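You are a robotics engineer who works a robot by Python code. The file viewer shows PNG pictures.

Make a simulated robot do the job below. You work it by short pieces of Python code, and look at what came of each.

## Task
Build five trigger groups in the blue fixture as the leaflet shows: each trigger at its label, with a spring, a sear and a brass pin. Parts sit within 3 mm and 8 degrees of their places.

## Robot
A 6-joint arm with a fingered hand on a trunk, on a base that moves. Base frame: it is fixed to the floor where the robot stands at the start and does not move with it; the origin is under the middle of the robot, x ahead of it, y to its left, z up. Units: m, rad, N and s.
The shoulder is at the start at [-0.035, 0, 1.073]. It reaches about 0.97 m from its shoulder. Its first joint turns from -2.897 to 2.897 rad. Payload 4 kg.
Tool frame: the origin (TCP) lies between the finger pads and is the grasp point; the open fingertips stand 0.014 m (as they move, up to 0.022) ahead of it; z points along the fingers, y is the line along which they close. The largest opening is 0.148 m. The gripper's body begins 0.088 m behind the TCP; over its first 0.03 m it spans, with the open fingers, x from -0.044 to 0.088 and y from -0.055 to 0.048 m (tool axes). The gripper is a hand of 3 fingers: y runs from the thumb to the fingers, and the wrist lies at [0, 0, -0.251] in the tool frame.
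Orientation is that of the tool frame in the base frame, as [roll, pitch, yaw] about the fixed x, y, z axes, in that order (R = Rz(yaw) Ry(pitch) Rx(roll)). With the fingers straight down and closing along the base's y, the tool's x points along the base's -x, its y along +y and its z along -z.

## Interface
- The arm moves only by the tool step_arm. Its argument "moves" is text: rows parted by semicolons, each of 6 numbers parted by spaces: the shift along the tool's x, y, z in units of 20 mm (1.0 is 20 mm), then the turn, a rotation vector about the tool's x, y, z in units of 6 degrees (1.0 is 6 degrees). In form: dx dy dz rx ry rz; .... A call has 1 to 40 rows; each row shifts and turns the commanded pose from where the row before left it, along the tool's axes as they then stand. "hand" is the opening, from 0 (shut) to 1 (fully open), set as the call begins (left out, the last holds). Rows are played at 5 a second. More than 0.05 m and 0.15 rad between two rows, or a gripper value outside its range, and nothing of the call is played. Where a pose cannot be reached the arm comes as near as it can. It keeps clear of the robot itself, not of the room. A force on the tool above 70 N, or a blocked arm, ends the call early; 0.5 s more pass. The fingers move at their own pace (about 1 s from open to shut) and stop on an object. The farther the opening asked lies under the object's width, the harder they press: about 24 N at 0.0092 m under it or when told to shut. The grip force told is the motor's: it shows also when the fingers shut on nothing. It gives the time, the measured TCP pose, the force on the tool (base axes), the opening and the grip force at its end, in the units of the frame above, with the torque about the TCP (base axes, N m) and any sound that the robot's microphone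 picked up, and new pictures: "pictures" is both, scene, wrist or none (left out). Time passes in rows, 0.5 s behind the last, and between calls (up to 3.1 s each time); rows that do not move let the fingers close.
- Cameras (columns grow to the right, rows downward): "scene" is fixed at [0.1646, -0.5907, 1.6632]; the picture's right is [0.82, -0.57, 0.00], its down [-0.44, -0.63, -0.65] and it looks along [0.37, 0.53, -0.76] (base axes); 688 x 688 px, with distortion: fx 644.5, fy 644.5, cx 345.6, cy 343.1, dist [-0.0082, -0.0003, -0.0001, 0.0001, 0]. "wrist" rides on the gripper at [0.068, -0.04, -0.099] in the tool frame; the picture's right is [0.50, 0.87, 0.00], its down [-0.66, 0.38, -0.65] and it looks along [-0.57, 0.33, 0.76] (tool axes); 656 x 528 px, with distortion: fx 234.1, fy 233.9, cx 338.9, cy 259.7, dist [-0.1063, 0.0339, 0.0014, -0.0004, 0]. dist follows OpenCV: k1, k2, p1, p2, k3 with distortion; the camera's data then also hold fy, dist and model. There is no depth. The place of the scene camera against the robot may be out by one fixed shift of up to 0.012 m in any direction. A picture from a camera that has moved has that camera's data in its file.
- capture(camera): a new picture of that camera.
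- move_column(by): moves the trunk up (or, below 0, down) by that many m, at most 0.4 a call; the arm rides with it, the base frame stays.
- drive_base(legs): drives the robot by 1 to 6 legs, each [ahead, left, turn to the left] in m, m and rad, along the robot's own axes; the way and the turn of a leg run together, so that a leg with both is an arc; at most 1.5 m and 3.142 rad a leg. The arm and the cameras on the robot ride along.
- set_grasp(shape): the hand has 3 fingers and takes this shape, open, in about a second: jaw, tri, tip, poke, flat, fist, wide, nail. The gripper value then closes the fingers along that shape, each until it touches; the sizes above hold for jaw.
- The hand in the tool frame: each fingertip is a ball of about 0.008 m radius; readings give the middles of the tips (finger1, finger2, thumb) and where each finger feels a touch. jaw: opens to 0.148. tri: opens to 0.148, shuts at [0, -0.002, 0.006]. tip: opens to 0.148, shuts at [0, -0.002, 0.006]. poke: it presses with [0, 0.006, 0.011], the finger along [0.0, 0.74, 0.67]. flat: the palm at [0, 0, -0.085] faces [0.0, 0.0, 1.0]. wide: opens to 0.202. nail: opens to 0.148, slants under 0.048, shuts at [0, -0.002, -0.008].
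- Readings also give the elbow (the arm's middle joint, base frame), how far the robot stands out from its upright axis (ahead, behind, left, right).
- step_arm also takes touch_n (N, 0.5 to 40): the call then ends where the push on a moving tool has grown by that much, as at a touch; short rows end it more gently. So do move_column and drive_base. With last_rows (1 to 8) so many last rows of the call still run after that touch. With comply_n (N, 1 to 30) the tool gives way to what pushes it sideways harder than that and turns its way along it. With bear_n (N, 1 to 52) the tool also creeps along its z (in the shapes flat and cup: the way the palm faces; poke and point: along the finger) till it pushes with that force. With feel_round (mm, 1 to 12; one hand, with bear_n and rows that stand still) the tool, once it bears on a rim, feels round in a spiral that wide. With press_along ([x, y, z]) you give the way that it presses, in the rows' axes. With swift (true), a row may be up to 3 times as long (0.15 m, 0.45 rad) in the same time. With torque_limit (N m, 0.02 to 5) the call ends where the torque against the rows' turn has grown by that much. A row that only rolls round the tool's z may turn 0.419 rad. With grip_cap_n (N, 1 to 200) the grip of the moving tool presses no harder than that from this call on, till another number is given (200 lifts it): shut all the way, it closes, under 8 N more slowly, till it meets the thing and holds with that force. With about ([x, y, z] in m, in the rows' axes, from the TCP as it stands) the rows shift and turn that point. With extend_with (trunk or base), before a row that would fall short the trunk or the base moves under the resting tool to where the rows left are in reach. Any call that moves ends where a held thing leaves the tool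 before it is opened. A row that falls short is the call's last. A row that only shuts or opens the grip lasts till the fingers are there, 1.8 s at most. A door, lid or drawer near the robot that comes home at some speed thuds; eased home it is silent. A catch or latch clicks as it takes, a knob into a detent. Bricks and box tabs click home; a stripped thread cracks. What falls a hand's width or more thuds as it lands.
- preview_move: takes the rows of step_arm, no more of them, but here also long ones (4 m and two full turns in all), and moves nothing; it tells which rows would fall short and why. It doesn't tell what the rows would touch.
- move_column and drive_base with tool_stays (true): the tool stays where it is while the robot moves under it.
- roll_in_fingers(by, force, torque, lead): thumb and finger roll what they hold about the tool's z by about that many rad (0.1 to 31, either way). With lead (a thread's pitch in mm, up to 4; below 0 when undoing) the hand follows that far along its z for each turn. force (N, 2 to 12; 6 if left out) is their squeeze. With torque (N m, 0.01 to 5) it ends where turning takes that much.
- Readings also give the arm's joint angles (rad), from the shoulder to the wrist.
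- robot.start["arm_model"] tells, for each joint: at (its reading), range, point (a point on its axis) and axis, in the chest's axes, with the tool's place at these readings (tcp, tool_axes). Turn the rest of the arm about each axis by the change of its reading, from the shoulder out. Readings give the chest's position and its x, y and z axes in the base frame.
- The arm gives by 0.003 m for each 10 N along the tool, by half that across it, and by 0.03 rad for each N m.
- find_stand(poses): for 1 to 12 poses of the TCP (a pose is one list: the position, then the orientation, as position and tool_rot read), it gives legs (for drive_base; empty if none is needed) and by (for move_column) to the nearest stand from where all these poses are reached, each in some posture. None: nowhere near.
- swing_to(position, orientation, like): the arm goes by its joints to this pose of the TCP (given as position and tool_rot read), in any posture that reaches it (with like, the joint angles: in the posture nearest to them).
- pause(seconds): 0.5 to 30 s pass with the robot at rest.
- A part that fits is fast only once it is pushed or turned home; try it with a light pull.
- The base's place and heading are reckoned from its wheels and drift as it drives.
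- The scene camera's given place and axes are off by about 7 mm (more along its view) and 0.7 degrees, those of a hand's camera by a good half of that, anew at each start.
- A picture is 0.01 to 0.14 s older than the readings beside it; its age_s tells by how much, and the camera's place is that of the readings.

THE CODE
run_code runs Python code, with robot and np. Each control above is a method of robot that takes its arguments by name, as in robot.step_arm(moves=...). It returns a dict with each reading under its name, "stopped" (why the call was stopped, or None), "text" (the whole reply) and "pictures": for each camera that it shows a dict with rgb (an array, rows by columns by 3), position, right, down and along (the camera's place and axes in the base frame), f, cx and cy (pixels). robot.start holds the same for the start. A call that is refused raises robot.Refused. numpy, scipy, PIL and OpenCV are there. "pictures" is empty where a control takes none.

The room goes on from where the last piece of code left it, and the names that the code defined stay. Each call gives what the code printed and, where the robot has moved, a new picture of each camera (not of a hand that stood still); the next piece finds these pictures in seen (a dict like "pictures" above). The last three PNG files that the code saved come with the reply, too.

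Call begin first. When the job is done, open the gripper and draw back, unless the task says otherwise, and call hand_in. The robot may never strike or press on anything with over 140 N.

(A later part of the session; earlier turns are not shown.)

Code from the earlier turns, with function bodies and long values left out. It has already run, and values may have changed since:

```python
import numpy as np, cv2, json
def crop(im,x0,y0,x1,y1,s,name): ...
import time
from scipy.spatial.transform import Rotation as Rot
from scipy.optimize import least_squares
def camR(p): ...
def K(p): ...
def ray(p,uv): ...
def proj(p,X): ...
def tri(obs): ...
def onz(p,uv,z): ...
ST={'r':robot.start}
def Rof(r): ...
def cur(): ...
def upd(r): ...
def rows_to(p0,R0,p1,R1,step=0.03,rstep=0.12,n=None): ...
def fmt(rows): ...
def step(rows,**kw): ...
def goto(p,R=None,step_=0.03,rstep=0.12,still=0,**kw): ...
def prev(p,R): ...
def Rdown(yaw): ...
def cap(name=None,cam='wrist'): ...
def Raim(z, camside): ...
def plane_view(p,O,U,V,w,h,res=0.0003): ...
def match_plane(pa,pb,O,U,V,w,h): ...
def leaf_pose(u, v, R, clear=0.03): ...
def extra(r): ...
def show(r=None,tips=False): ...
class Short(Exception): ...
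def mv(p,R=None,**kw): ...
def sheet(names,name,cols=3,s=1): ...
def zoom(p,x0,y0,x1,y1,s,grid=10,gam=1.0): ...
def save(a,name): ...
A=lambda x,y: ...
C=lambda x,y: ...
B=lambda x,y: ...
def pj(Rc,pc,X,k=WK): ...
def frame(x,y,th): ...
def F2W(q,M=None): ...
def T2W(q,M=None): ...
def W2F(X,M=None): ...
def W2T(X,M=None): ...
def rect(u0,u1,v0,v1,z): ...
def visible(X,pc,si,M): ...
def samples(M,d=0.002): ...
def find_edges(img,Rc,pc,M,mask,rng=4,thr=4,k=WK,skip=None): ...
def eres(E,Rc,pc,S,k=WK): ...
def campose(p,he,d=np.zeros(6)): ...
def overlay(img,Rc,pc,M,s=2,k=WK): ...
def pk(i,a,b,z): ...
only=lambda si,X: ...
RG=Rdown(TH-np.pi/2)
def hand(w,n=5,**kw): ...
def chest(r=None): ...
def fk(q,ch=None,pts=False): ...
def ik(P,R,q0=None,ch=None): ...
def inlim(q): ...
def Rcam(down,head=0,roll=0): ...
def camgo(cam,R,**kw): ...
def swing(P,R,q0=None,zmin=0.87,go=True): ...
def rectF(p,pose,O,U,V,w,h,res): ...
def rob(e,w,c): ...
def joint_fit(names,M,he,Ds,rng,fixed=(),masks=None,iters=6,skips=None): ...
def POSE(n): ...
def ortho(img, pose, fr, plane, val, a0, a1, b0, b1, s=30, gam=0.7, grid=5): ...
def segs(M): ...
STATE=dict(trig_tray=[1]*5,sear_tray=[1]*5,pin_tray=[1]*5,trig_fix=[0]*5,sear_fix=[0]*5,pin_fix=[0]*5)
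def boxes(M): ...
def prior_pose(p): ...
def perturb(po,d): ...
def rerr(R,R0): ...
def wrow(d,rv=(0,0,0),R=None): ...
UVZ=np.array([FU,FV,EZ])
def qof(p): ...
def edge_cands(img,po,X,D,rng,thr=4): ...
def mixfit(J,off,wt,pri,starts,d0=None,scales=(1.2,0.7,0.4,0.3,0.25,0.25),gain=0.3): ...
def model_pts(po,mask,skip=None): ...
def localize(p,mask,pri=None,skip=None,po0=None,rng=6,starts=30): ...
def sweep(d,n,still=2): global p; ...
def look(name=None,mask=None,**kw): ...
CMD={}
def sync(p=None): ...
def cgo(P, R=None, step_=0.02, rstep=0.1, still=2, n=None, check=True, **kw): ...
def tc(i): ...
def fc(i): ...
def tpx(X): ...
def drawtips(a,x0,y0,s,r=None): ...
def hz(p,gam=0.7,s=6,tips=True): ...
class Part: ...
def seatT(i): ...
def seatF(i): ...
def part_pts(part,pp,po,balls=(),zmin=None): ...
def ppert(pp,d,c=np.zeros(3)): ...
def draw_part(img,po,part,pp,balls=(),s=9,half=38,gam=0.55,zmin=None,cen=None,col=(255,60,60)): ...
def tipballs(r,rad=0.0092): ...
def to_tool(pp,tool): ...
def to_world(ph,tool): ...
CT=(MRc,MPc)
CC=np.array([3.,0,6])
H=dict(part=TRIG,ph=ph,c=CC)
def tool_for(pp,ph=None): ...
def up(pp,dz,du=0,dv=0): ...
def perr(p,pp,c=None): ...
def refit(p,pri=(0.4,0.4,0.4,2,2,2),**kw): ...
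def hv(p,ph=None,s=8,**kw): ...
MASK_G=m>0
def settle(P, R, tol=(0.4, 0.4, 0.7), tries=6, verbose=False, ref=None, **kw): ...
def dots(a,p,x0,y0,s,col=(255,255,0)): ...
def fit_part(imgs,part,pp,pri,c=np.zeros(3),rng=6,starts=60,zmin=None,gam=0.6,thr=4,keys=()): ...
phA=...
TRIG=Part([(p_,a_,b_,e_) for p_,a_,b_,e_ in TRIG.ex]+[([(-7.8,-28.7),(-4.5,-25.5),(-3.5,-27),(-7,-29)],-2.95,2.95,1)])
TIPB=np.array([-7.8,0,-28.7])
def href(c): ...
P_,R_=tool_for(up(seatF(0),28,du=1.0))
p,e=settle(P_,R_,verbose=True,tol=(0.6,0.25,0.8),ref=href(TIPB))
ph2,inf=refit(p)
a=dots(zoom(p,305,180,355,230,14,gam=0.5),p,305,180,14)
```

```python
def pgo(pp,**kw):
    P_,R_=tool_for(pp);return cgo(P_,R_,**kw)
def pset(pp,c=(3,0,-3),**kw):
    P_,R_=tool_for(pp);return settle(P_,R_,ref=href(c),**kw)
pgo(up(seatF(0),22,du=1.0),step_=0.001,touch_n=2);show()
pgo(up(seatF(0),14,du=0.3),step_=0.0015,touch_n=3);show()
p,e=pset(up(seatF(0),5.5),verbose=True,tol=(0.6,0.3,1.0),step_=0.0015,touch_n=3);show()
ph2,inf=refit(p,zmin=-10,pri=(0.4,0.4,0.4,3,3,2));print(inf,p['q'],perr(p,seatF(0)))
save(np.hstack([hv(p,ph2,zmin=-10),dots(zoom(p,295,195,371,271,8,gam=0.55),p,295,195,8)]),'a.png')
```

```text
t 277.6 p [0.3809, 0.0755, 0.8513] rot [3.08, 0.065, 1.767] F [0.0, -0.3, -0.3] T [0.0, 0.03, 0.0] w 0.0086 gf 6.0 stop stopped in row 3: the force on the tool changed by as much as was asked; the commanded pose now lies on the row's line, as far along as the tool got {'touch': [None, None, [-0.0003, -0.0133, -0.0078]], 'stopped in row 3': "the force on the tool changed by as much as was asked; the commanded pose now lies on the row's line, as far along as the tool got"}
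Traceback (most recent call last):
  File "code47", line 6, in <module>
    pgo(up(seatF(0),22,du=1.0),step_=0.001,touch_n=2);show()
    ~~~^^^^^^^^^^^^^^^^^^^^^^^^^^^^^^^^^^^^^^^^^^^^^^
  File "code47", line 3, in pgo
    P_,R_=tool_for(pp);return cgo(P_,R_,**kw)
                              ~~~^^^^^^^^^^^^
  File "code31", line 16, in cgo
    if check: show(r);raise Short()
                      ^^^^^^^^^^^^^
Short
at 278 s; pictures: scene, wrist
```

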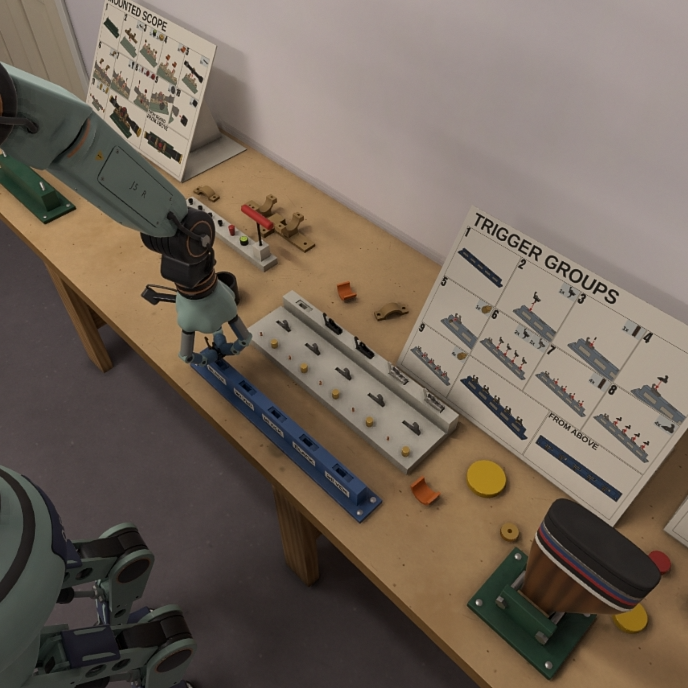

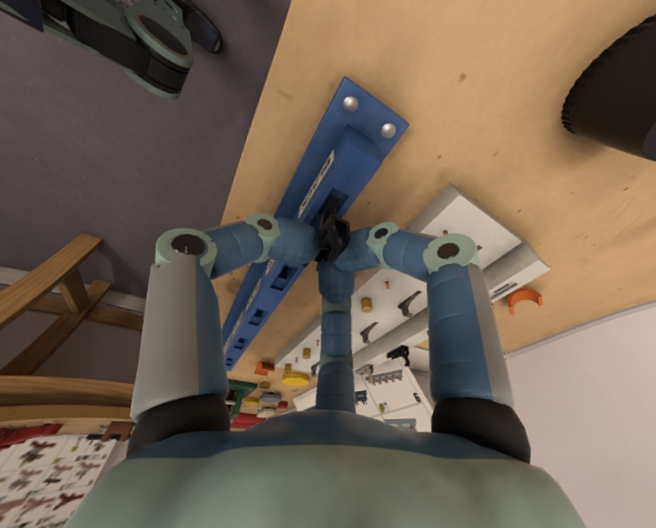

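```python
p=look();sync(p);print(perr(p,seatF(0),TIPB))
def creep(ppf,zs,c=(3,0,-3),fmax=1.5,**kw):
    for z in zs:
        pgo(ppf(z),still=4,**kw);p=look();F=UVZ@ST['r']['mean force'];print(z,perr(p,seatF(H.get('i',0)) if 'seat' not in H else H['seat'],c),F.round(1))
        if np.linalg.norm(F)>fmax: break
    return p
H['seat']=seatF(0)
p=creep(lambda z:up(seatF(0),z,du=1.0),(26.5,25.3,24,22.5),TIPB)
ph2,inf=refit(p);print(inf)
a=dots(zoom(p,305,180,355,230,14,gam=0.5),p,305,180,14)
save(np.hstack([hv(p,ph2,s=9)[:684],a[:684]]),'a.png')
```

```text
(array([ 0.83,  0.01, 26.39]), array([-0.1,  0. ,  0.3]))
26.5 (array([ 0.82, -0.28, 26.61]), array([-0.2, -0. , -0.3])) [-0.  -0.  -0.1]
25.3 (array([ 0.87, -0.12, 26.23]), array([-0.2,  0. , -0.3])) [0.4 0.1 2.2]
{'d': array([-0.  ,  0.01,  0.01,  0.4 ,  0.8 , -0.26]), 'sd': array([0.23, 0.18, 0.32, 0.49, 0.42, 0.62]), 'sc': 157.4, 'n': 421, 'inl': 0.55}
at 280 s; pictures: scene, wrist, a.png
```

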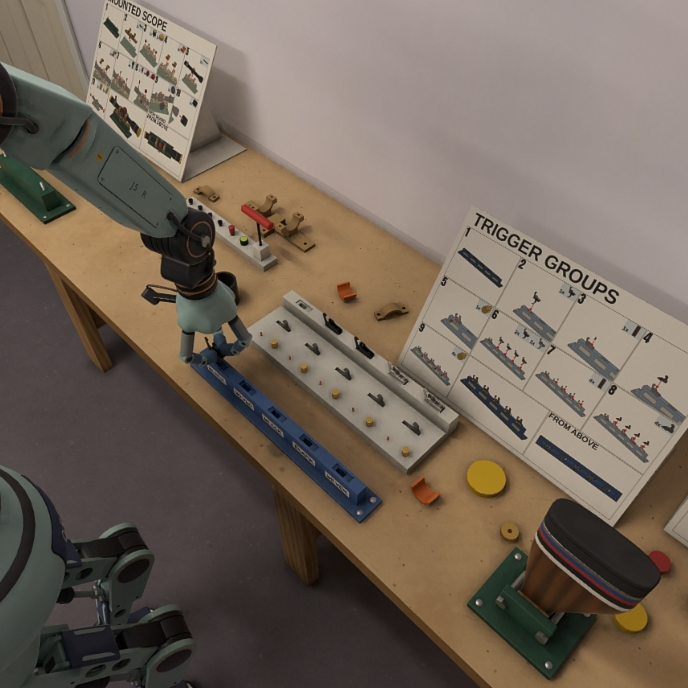

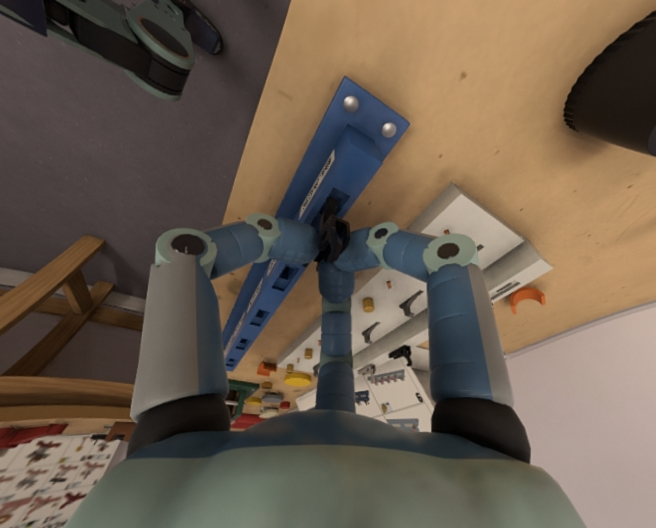

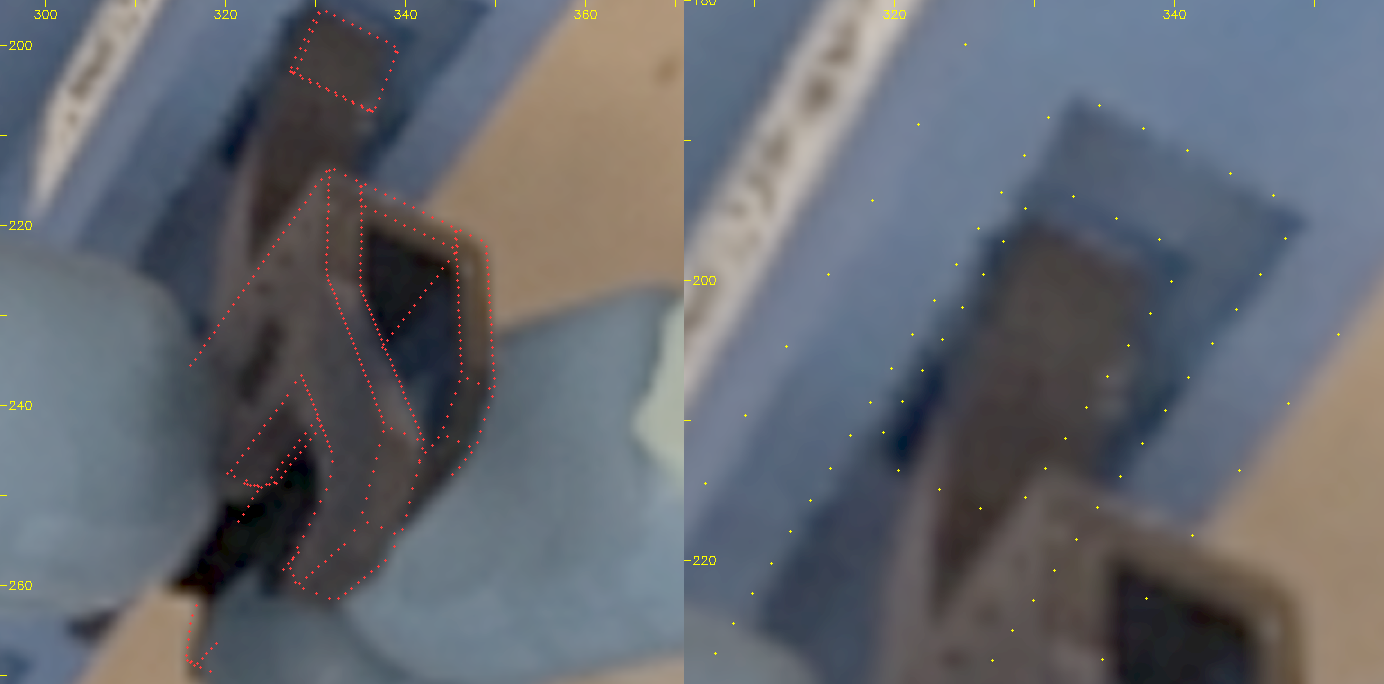

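```python
pgo(up(seatF(0),28.5,du=1.0))
p,e=pset(up(seatF(0),27.5,du=3.2,dv=0.3),TIPB,verbose=True,tol=(0.8,0.2,0.8))
p=creep(lambda z:up(seatF(0),z,du=3.2,dv=0.3),(26,24.5,23),TIPB)
ph2,inf=refit(p,zmin=-10);print(inf)
a=dots(zoom(p,305,180,355,230,14,gam=0.5),p,305,180,14)
save(np.hstack([hv(p,ph2,s=9)[:684],a[:684]]),'a.png')
```

```text
e [-0.57 -0.19 -0.81] [ 4.7  0.6 -3.4] 0.85 [-0.14, -0.4, 0.02]
  e [0.12 0.25 0.46] [ 3.7  0.8 -3.1] 0.83 [-0.11, -0.04, -0.41]
  e [ 0.07 -0.2  -0.19] [ 5.1 -0.6 -3.9] 0.87 [-0.06, 0.1, -0.18]
26 (array([ 3.41, -0.1 , 26.56]), array([ 0.2,  0.1, -0.2])) [0.2 0.3 1.4]
24.5 (array([ 3.44, -0.1 , 24.9 ]), array([ 0.3,  0. , -0.2])) [0.6 0.2 2.6]
{'d': array([-0.07,  0.11,  0.02, -0.3 , -0.52, -0.36]), 'sd': array([0.25, 0.18, 0.32, 0.64, 0.72, 0.59]), 'sc': 106.9, 'n': 367, 'inl': 0.45}
at 285 s; pictures: scene, wrist, a.png
```

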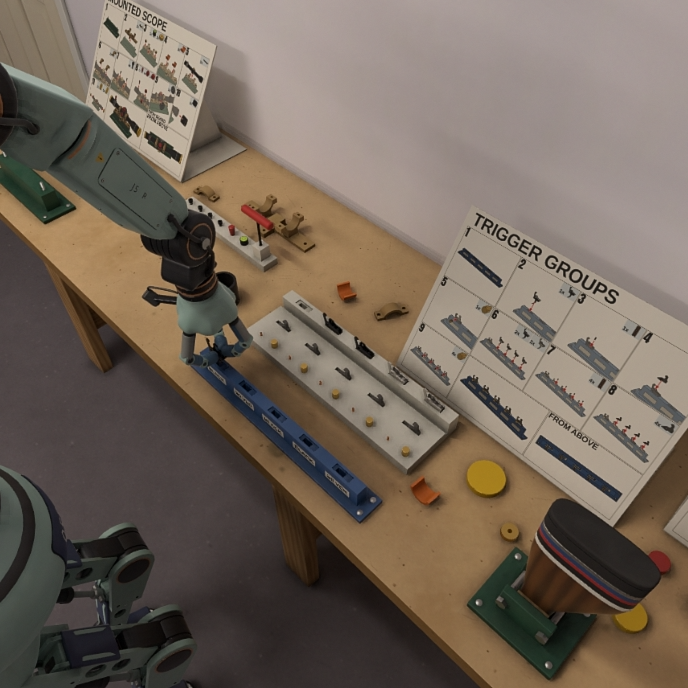

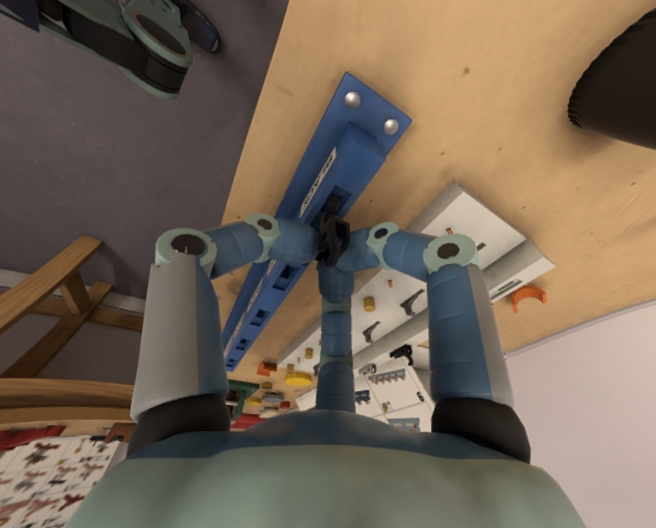

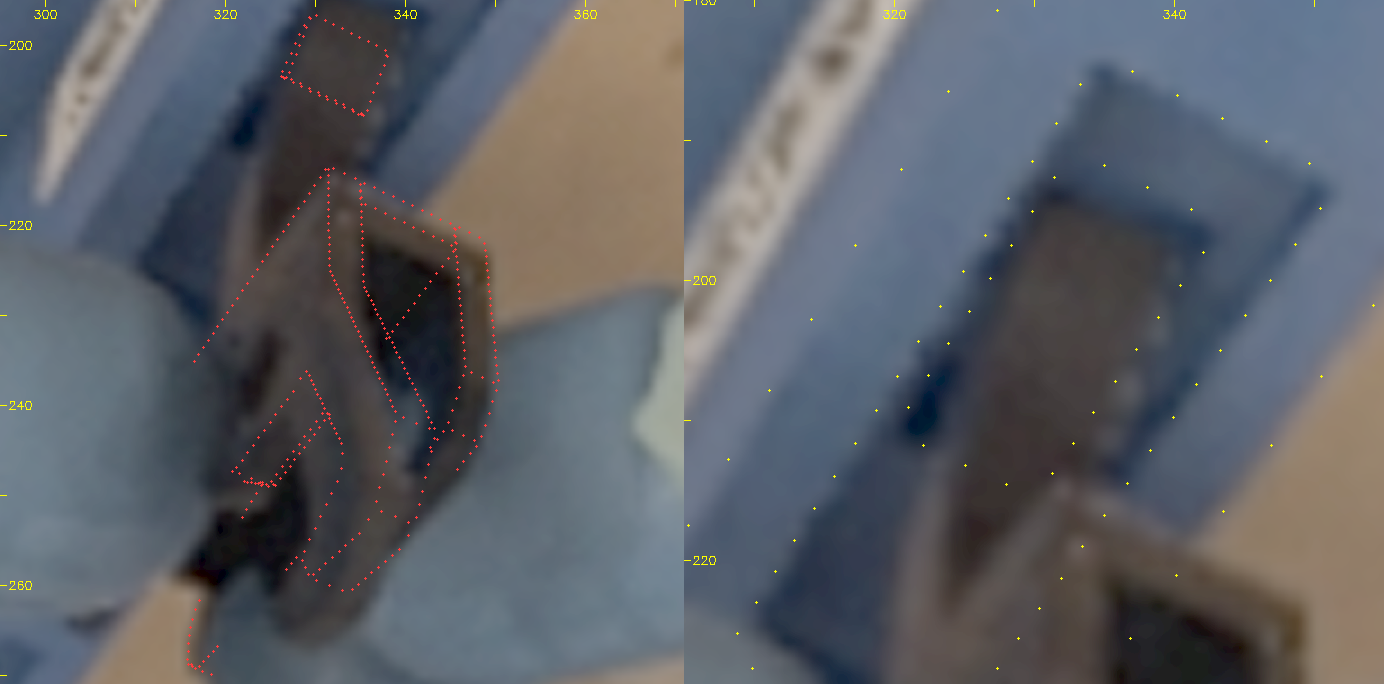

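```python
pgo(up(seatF(0),30,du=3.2,dv=0.3),still=4);p=look();show(tips=True)
def refit_ms(p,pri,n=25,zmin=None,seed=0,**kw):
    # several restarts with fresh edge searches
    rs=np.random.RandomState(seed);best=None;pri=np.array(pri,float)
    for i in range(n):
        d=rs.randn(6)*pri*(i>0)
        ph,inf=fit_part([(p['rgb'],CT,tipballs(p['r']))],H['part'],ppert(H['ph'],d,H['c']),pri,H['c'],rng=4,starts=8,zmin=zmin,**kw)
        dd=np.r_[H['ph'][0].T@((ph[0]@H['c']/1000+ph[1])-(H['ph'][0]@H['c']/1000+H['ph'][1]))*1000,np.degrees(Rot.from_matrix(H['ph'][0].T@ph[0]).as_rotvec())]
        inf['sc']+=0.5*((inf['d']/pri)**2).sum()-0.5*((dd/pri)**2).sum();inf['d']=dd.round(2)
        if best is None or inf['sc']>best[1]['sc']: best=(ph,inf)
    return best
t0=time.time();ph2,inf=refit_ms(p,(0.4,0.3,0.3,2,4,1.5),12);print(inf,time.time()-t0)
a=dots(zoom(p,305,180,355,230,14,gam=0.5),p,305,180,14)
save(np.hstack([hv(p,ph2,s=9,half=40)[:700],a[:700]]),'a.png')
```

```text
t 285.8 p [0.3802, 0.0729, 0.8538] rot [3.073, 0.065, 1.757] F [-0.02, -0.14, 0.03] T [0.0, -0.03, -0.02] w 0.0085 gf 6.5 stop None {'touch': [None, None, [0.0004, -0.0134, -0.008]]}
   tips [[0.0057, 0.0037, -0.0077], [-0.0062, 0.0041, -0.0082], [0.0003, -0.0178, -0.0095]] q [-0.22, 0.307, 0.0, 2.166, -0.243, 0.447, 0.243]
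{'d': array([ 0.08, -0.25, -0.77,  0.54,  3.25, -1.57]), 'sd': array([0.23, 0.17, 0.25, 0.46, 0.53, 0.67]), 'sc': np.float64(154.33866845364466), 'n': 425, 'inl': 0.6} 1.7843296527862549
at 286 s; pictures: scene, wrist, a.png
```

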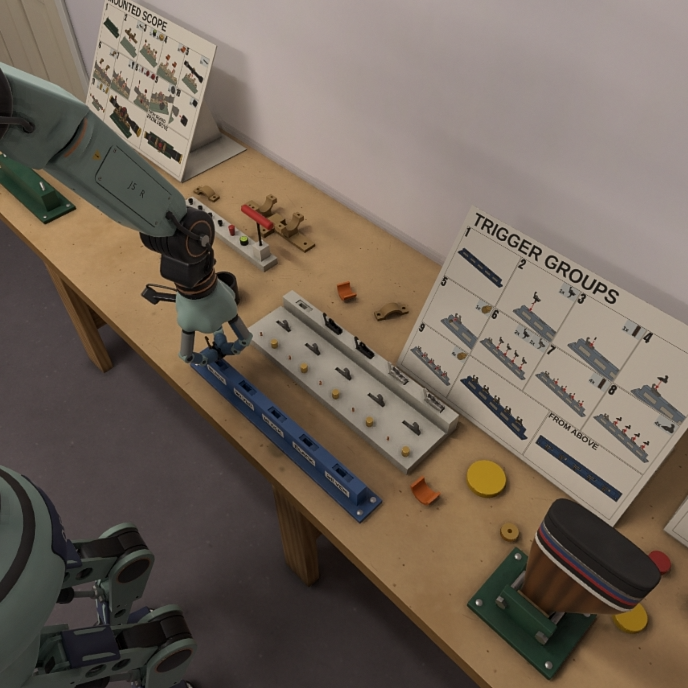

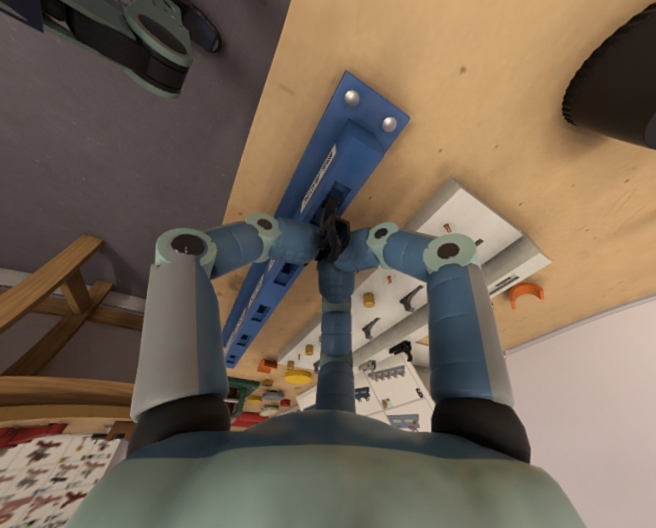

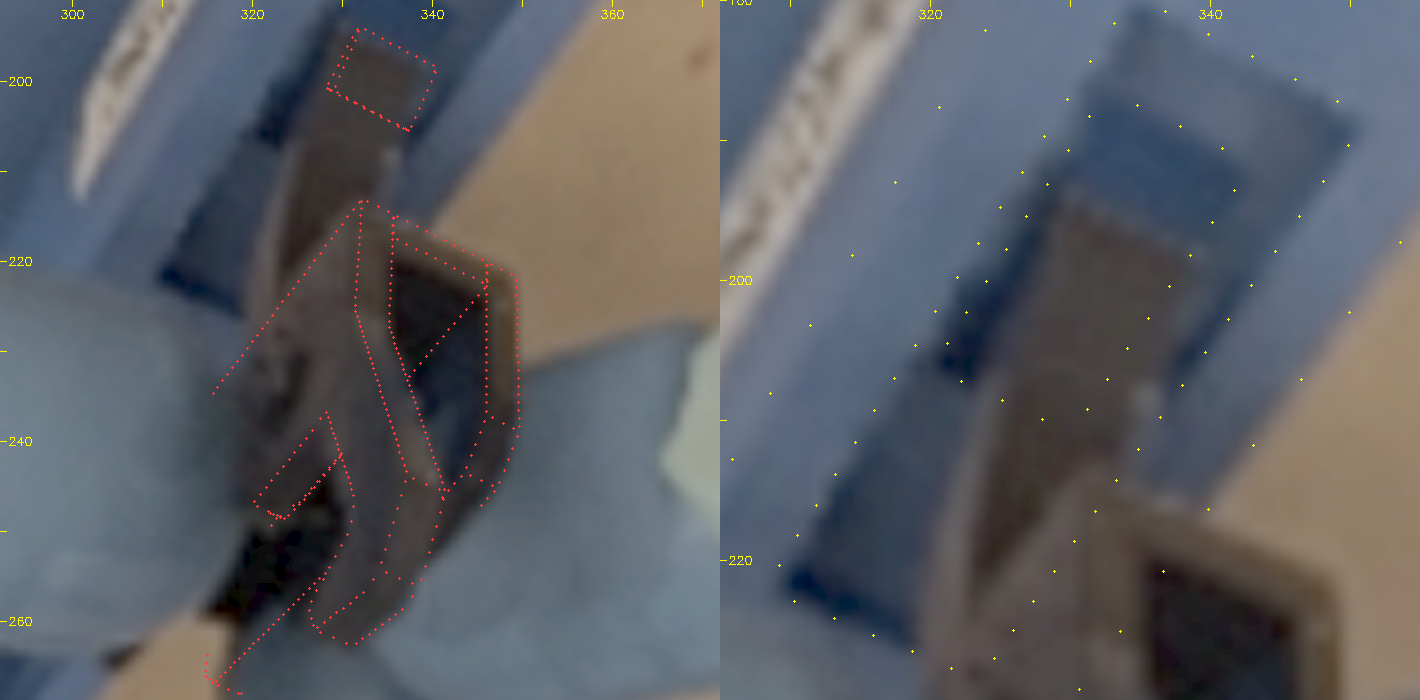

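```python
H['ph']=ph2;TIP2=np.array([-7.8,-0.9,-28.7])
p,e=pset(up(seatF(0),28,du=2.2,dv=0.9),TIP2,verbose=True,tol=(0.8,0.2,0.6))
a=dots(zoom(p,305,180,355,230,12,gam=0.5),p,305,180,12)
p=creep(lambda z:up(seatF(0),z,du=2.2,dv=0.9),(26.5,25.3,24,22.5),TIP2,fmax=1.0)
save(np.hstack([a,dots(zoom(p,305,180,355,230,12,gam=0.5),p,305,180,12)]),'a.png')
```

```text
e [ 0.32 -0.21 -0.71] [ 4.8 -4.3 -6.1] 0.85 [-0.05, -0.39, 0.2]
  e [-0.12  0.01  0.43] [ 3.3 -5.  -9. ] 0.83 [0.2, -0.34, 0.01]
26.5 (array([ 2.32,  0.46, 27.73]), array([ 0.1, -0.2, -0.4])) [-0.2 -0.  -0.1]
25.3 (array([ 2.56,  0.47, 26.52]), array([ 0.2, -0.2, -0.4])) [-0.2 -0.2 -0.4]
24 (array([ 2.43,  0.48, 25.7 ]), array([ 0.2, -0.2, -0.4])) [0.7 0.1 1.9]
at 291 s; pictures: scene, wrist, a.png
```

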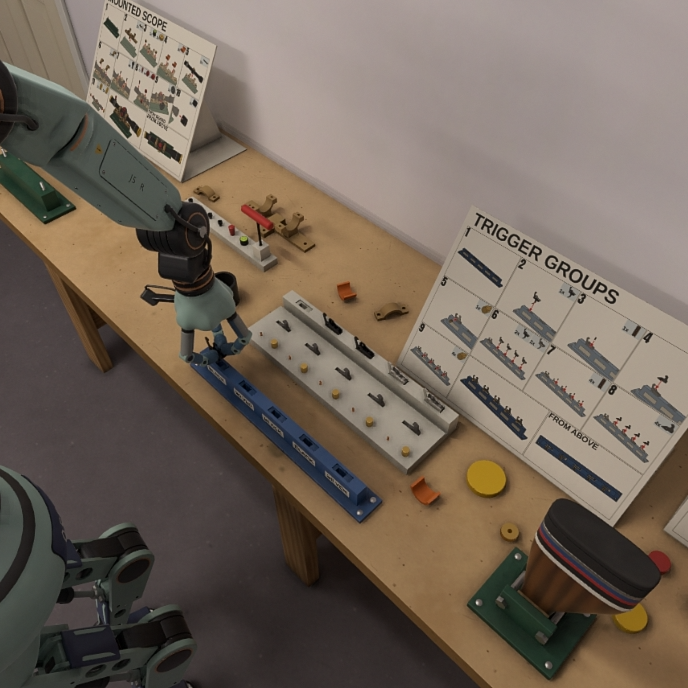

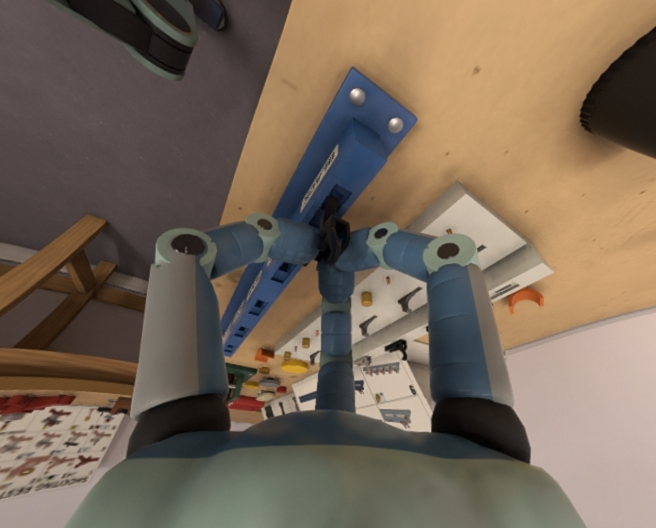

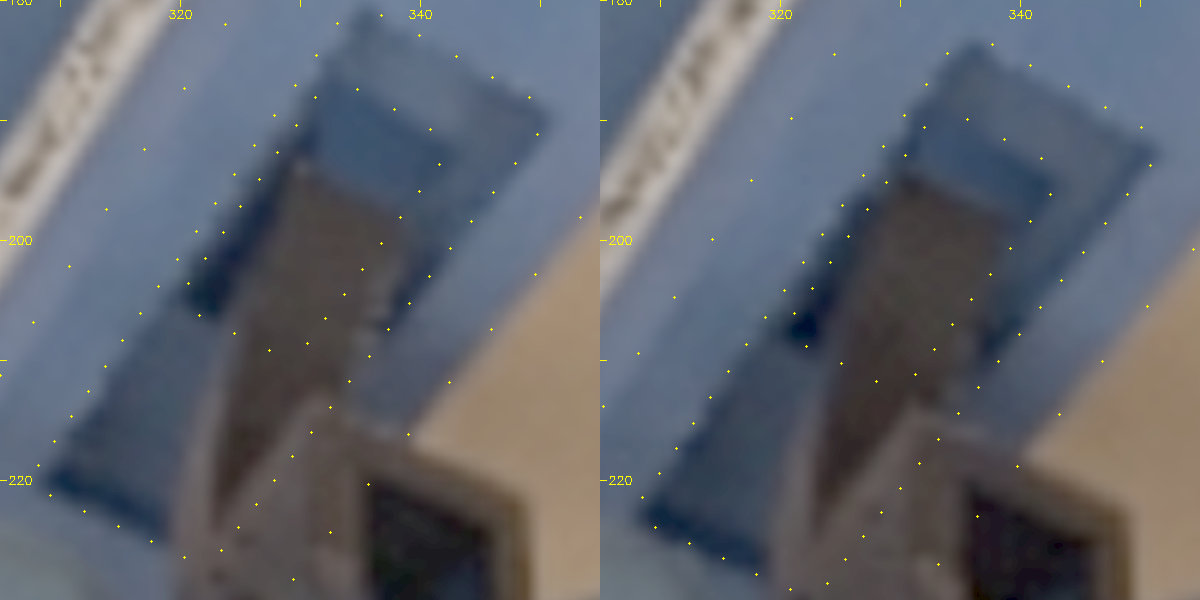

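```python
pgo(up(seatF(0),28.5,du=2.2,dv=0.9))
p,e=pset(up(seatF(0),27.3,du=2.0,dv=1.5),TIP2,verbose=True,tol=(0.8,0.25,0.6))
a=dots(zoom(p,305,180,355,230,12,gam=0.5),p,305,180,12)
p=creep(lambda z:up(seatF(0),z,du=2.0,dv=1.5),(26,24.8,23.5,22),TIP2,fmax=1.0)
save(np.hstack([a,dots(zoom(p,305,180,355,230,12,gam=0.5),p,305,180,12)]),'a.png')
```

```text
e [0.16 0.03 0.82] [ 5.  -4.1 -7. ] 0.86 [0.23, 0.64, 0.07]
  e [ 0.19 -0.16  0.23] [ 3.1 -3.7 -7. ] 0.84 [0.15, 0.17, 0.01]
26 (array([ 1.03,  2.39, 26.27]), array([ 0.2, -0.2, -0.5])) [-0.4 -0.  -0.5]
24.8 (array([ 2.16,  1.63, 25.24]), array([ 0.3, -0.3, -0.4])) [0.3 0.1 1.1]
at 295 s; pictures: scene, wrist, a.png
```

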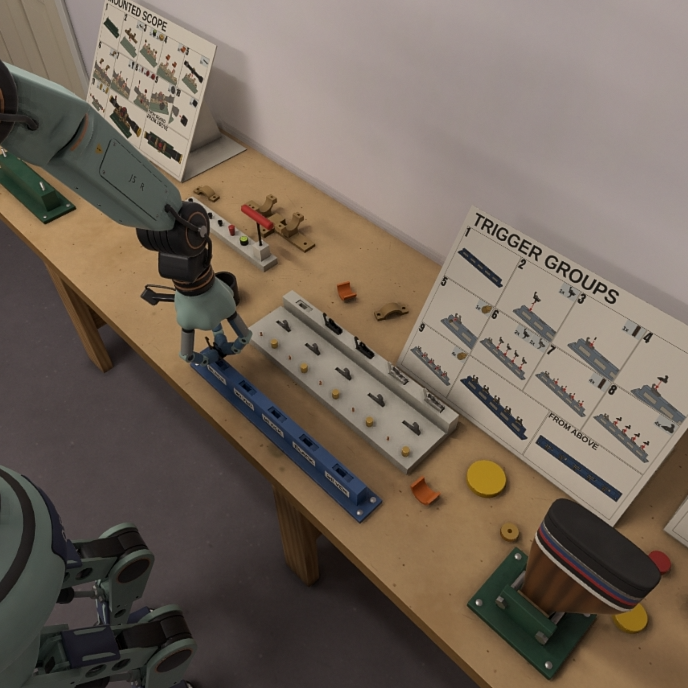

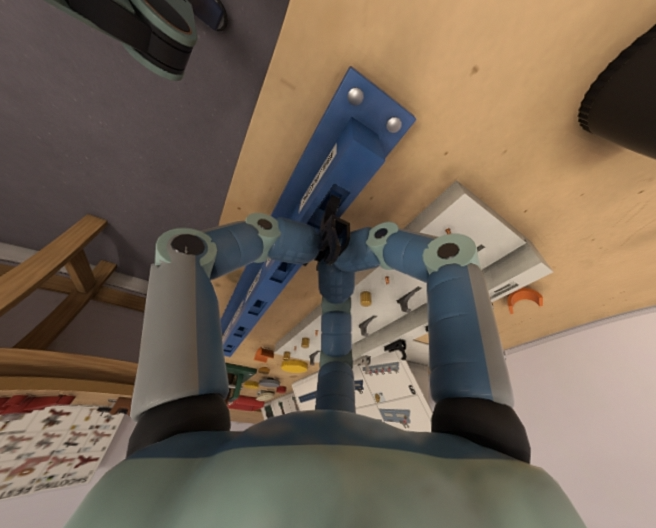

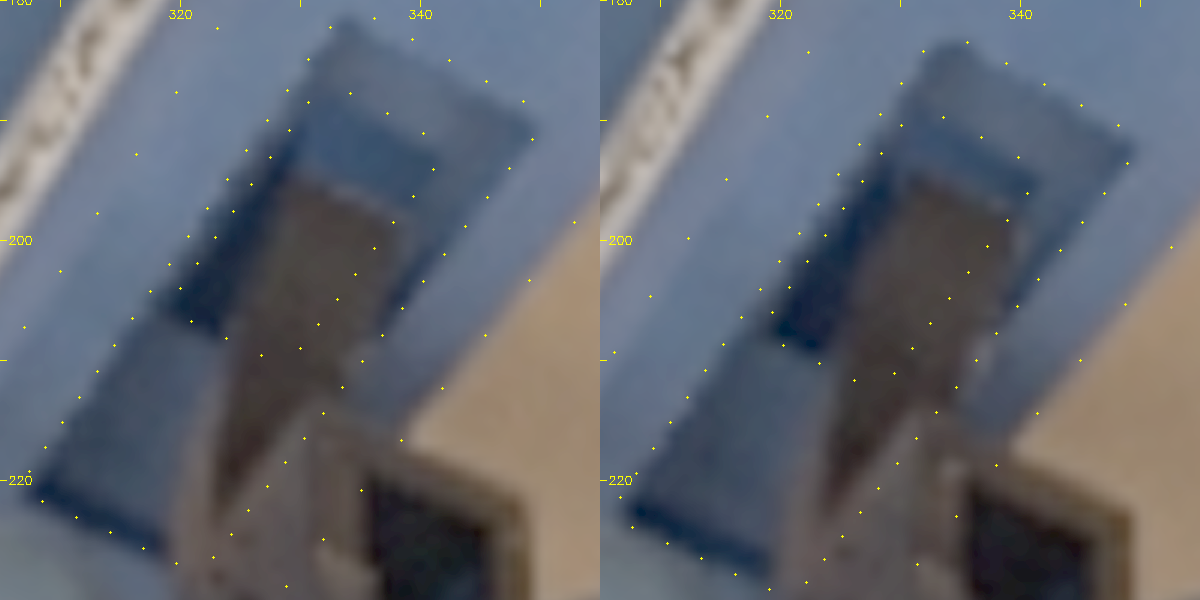

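```python
for dv in (1.1,0.8,0.5,0.2):
    pgo(up(seatF(0),24.6,du=2.2,dv=dv),still=4);p=look();F=UVZ@ST['r']['mean force'];print(dv,perr(p,H['seat'],TIP2),F.round(1))
    if F[2]<0.4: break
save(np.hstack([hv(p,s=9,half=40)[:600],dots(zoom(p,305,180,355,230,12,gam=0.5),p,305,180,12)]),'a.png')
```

```text
1.1 (array([ 1.02,  1.07, 24.52]), array([ 0.2, -0.3, -0.5])) [-0.2 -0.2  0.3]
at 296 s; pictures: scene, wrist, a.png
```

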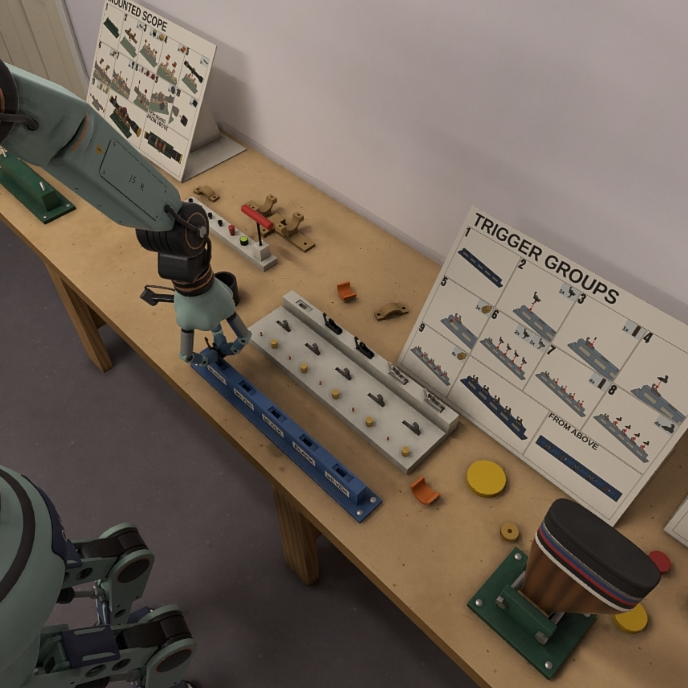

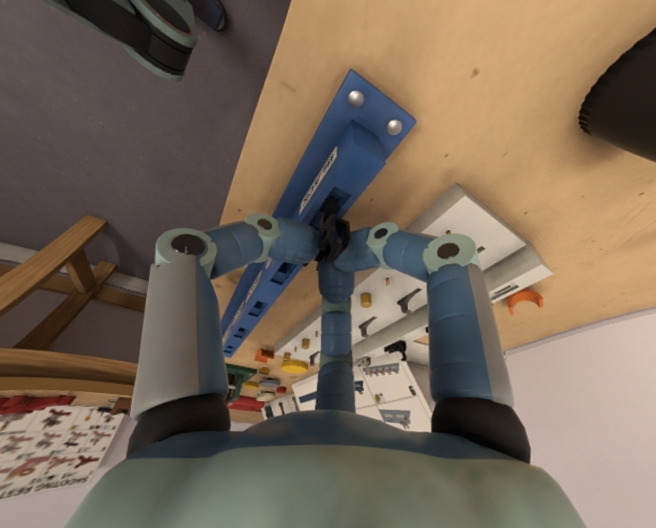

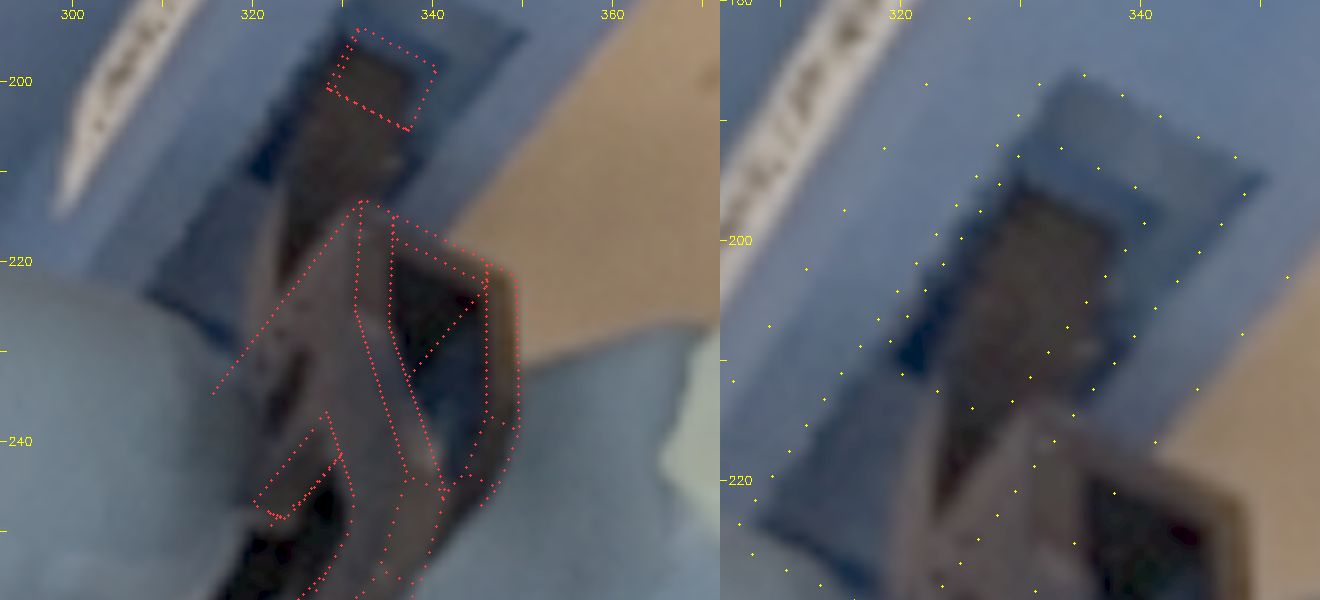

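```python
p=creep(lambda z:up(seatF(0),z,du=np.interp(z,[6,14,22],[0,0.3,1.2]),dv=np.interp(z,[6,24],[0.2,1.0])),(22,19,16,12,8,5.5),fmax=2.5,step_=0.001)
ph2,inf=refit_ms(p,(0.3,0.3,0.3,2,3,1.5),12,zmin=-10);print(inf)
save(np.hstack([hv(p,ph2,s=9,zmin=-10)[:684],dots(zoom(p,295,195,371,271,9,gam=0.55),p,295,195,9)]),'a.png')
```

```text
22 (array([ 0.78,  0.91, 21.43]), array([ 0.2, -0.3, -0.5])) [ 0.1  0.2 -0.4]
19 (array([ 0.29, -0.06, 19.1 ]), array([ 0.2, -0.2, -0.4])) [ 0.2  0.2 -0.3]
16 (array([ 0.36,  0.03, 15.93]), array([ 0.2, -0.3, -0.4])) [0.4 0.2 0. ]
12 (array([-0.46, -0.19, 12.27]), array([ 0.2, -0.3, -0.5])) [-0.   0.6 -0.1]
8 (array([-0.33, -0.72,  8.77]), array([ 0.2, -0.2, -0.4])) [0.2 1.8 0.2]
5.5 (array([-0.25, -0.78,  6.  ]), array([ 0.2, -0.2, -0.5])) [-0.1  1.6  0.1]
{'d': array([-0.01,  0.2 ,  0.06,  1.27, -0.95, -0.56]), 'sd': array([0.23, 0.17, 0.26, 0.47, 0.66, 0.68]), 'sc': np.float64(139.27843541186488), 'n': 373, 'inl': 0.62}
at 306 s; pictures: scene, wrist, a.png
```

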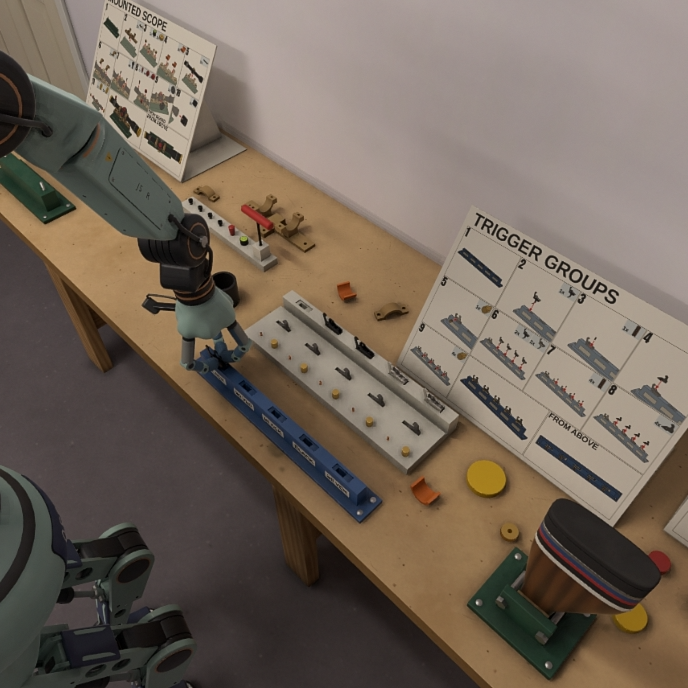

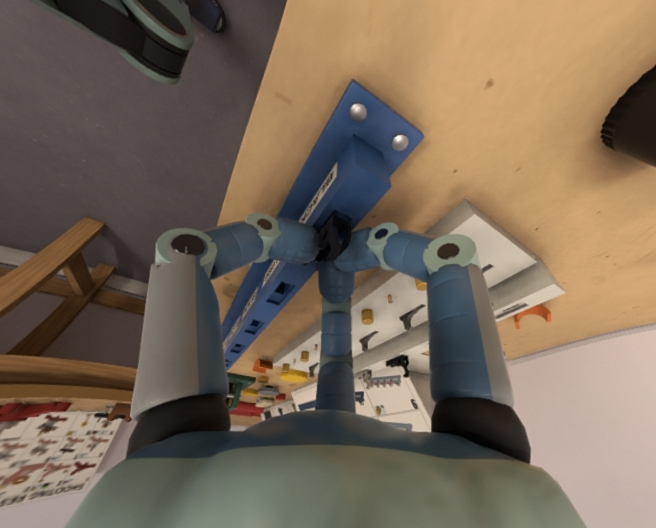

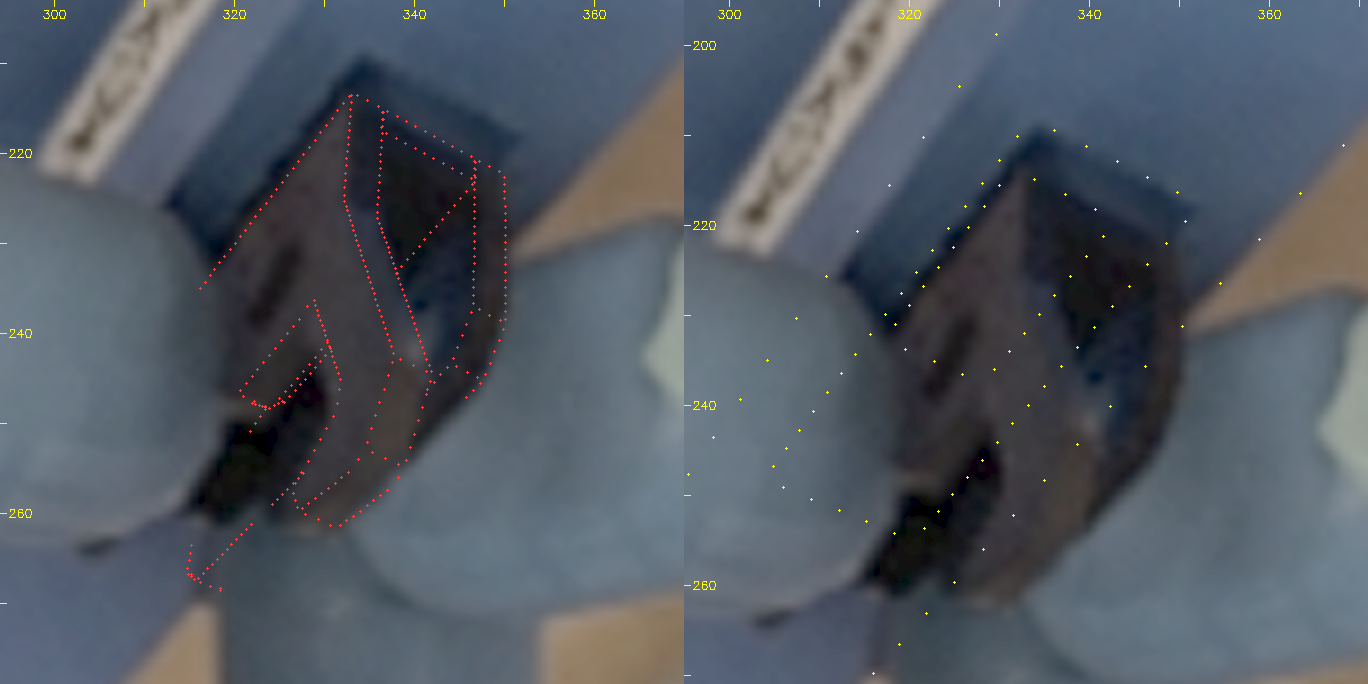

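```python
H['ph']=ph2;sync(p)
p,e=pset(up(seatF(0),4.5,du=0.1,dv=0.1),verbose=True,tol=(0.6,0.3,0.8));print(perr(p,H['seat']))
p=creep(lambda z:up(seatF(0),z,du=0.1,dv=0.1),(3.2,2,0.8,-0.3),fmax=1.8,step_=0.001)
ph2,inf=refit_ms(p,(0.3,0.3,0.3,1.5,2,1),12,zmin=0);print(inf);show()
save(np.hstack([hv(p,ph2,s=9,zmin=-10)[:684],dots(zoom(p,295,195,371,271,9,gam=0.55),p,295,195,9)]),'a.png')
```

```text
e [ 0.47  0.04 -0.16] [-0.4  5.1  3.6] 0.84 [0.46, 0.16, -0.26]
(array([0.57, 0.14, 4.34]), array([-0. ,  0.3,  0.2]))
3.2 (array([0.76, 0.44, 3.13]), array([0. , 0.3, 0.2])) [-0.  -0.  -0.1]
2 (array([0.85, 0.49, 2.11]), array([0. , 0.3, 0.3])) [-0.1  0.3  0. ]
0.8 (array([0.74, 0.51, 1.27]), array([-0. ,  0.3,  0.3])) [-0.2  0.3  0.1]
-0.3 (array([0.47, 0.65, 0.24]), array([-0. ,  0.3,  0.1])) [ 0.2  0.2 -0.2]
{'d': array([ 0.05, -0.02,  0.03, -0.41,  0.13,  0.12]), 'sd': array([0.25, 0.2 , 0.27, 0.63, 0.78, 0.72]), 'sc': np.float64(92.60109165045613), 'n': 262, 'inl': 0.62}
t 312.0 p [0.381, 0.0765, 0.8248] rot [3.108, 0.1, 1.803] F [0.19, -0.15, -0.22] T [0.02, -0.02, -0.01] w 0.0084 gf 6.4 stop None {'touch': [None, None, [0.0, -0.0137, -0.0071]]}
at 312 s; pictures: scene, wrist, a.png
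```

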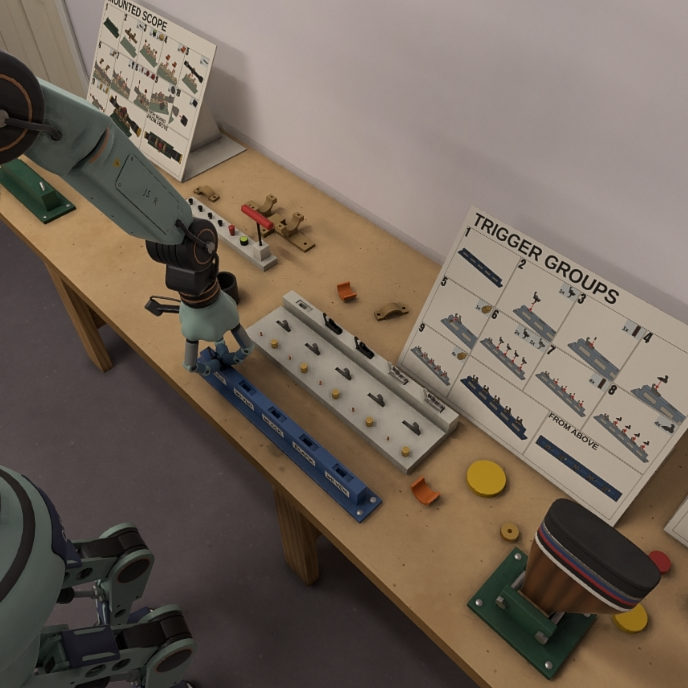

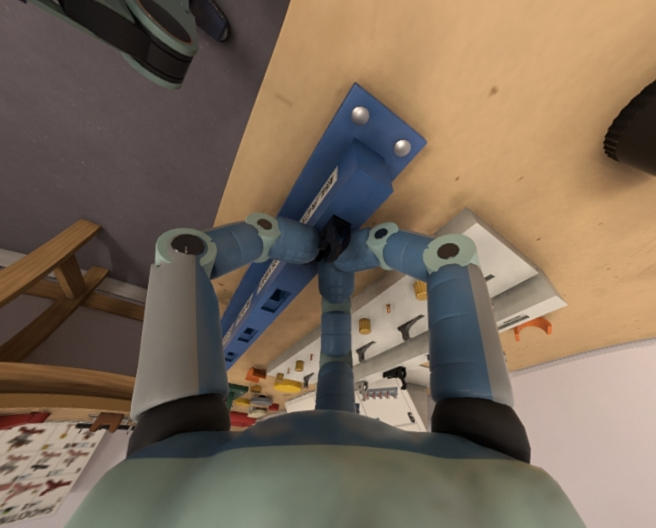

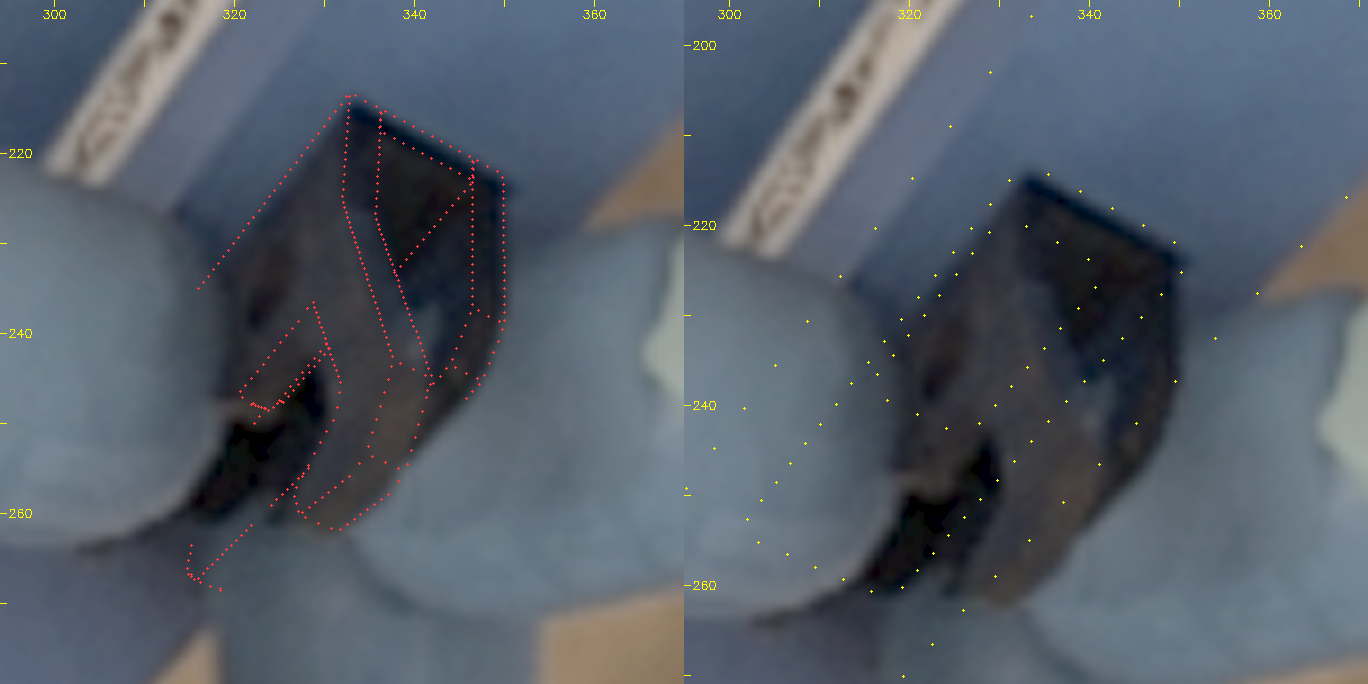

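```python
p=creep(lambda z:up(seatF(0),z,du=-0.1,dv=0.0),(-1.3,-2.3,-3.3),fmax=1.5,step_=0.001);show()
for h in (0.09,0.13,0.22): hand(h,4)
show(tips=True)
cgo(CMD['P']+[0,0,0.012],step_=0.003,touch_n=3);cgo(CMD['P']+[0,0,0.028],step_=0.005)
STATE['trig_fix'][0]=1
cgo(CMD['P']+[0,0,0.005],RG);p=look('f1')
q_,inf=fit_part([(p['rgb'],p['pose'],())],TRIG,seatF(0),[0.7,0.4,0.5,2,2,1.5],CC,zmin=0.5);print(inf)
save(np.hstack([draw_part(p['rgb'],p['pose'],TRIG,seatF(0),zmin=0,s=9),draw_part(p['rgb'],p['pose'],TRIG,q_,zmin=0,s=9)]),'a.png')
```

```text
-1.3 (array([ 0.08,  0.69, -0.94]), array([0. , 0.3, 0.3])) [1.  0.2 0.3]
-2.3 (array([ 0.18,  0.64, -1.05]), array([0. , 0.4, 0.3])) [0.6 0.1 2.5]
t 314.6 p [0.3804, 0.0757, 0.8241] rot [3.11, 0.098, 1.808] F [0.24, -0.52, 2.53] T [0.04, -0.02, 0.01] w 0.0086 gf 6.2 stop None {'touch': [None, None, [0.0003, -0.0128, -0.007]]}
t 319.8 p [0.3787, 0.0769, 0.8262] rot [3.109, 0.099, 1.807] F [0.1, -0.19, 0.2] T [0.01, 0.0, -0.01] w 0.0326 gf 0.0 stop None 
   tips [[0.0211, 0.0122, -0.0085], [-0.0217, 0.0116, -0.0086], [-0.0006, -0.0233, -0.0079]] q [-0.246, 0.391, 0.0, 2.145, -0.342, 0.431, 0.316]
{'d': array([-0.37,  0.3 ,  0.03,  0.34, -0.93,  0.86]), 'sd': array([0.31, 0.14, 0.45, 0.77, 0.84, 0.61]), 'sc': 226.5, 'n': 439, 'inl': 0.69}
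at 324 s; pictures: scene, wrist, a.png
```

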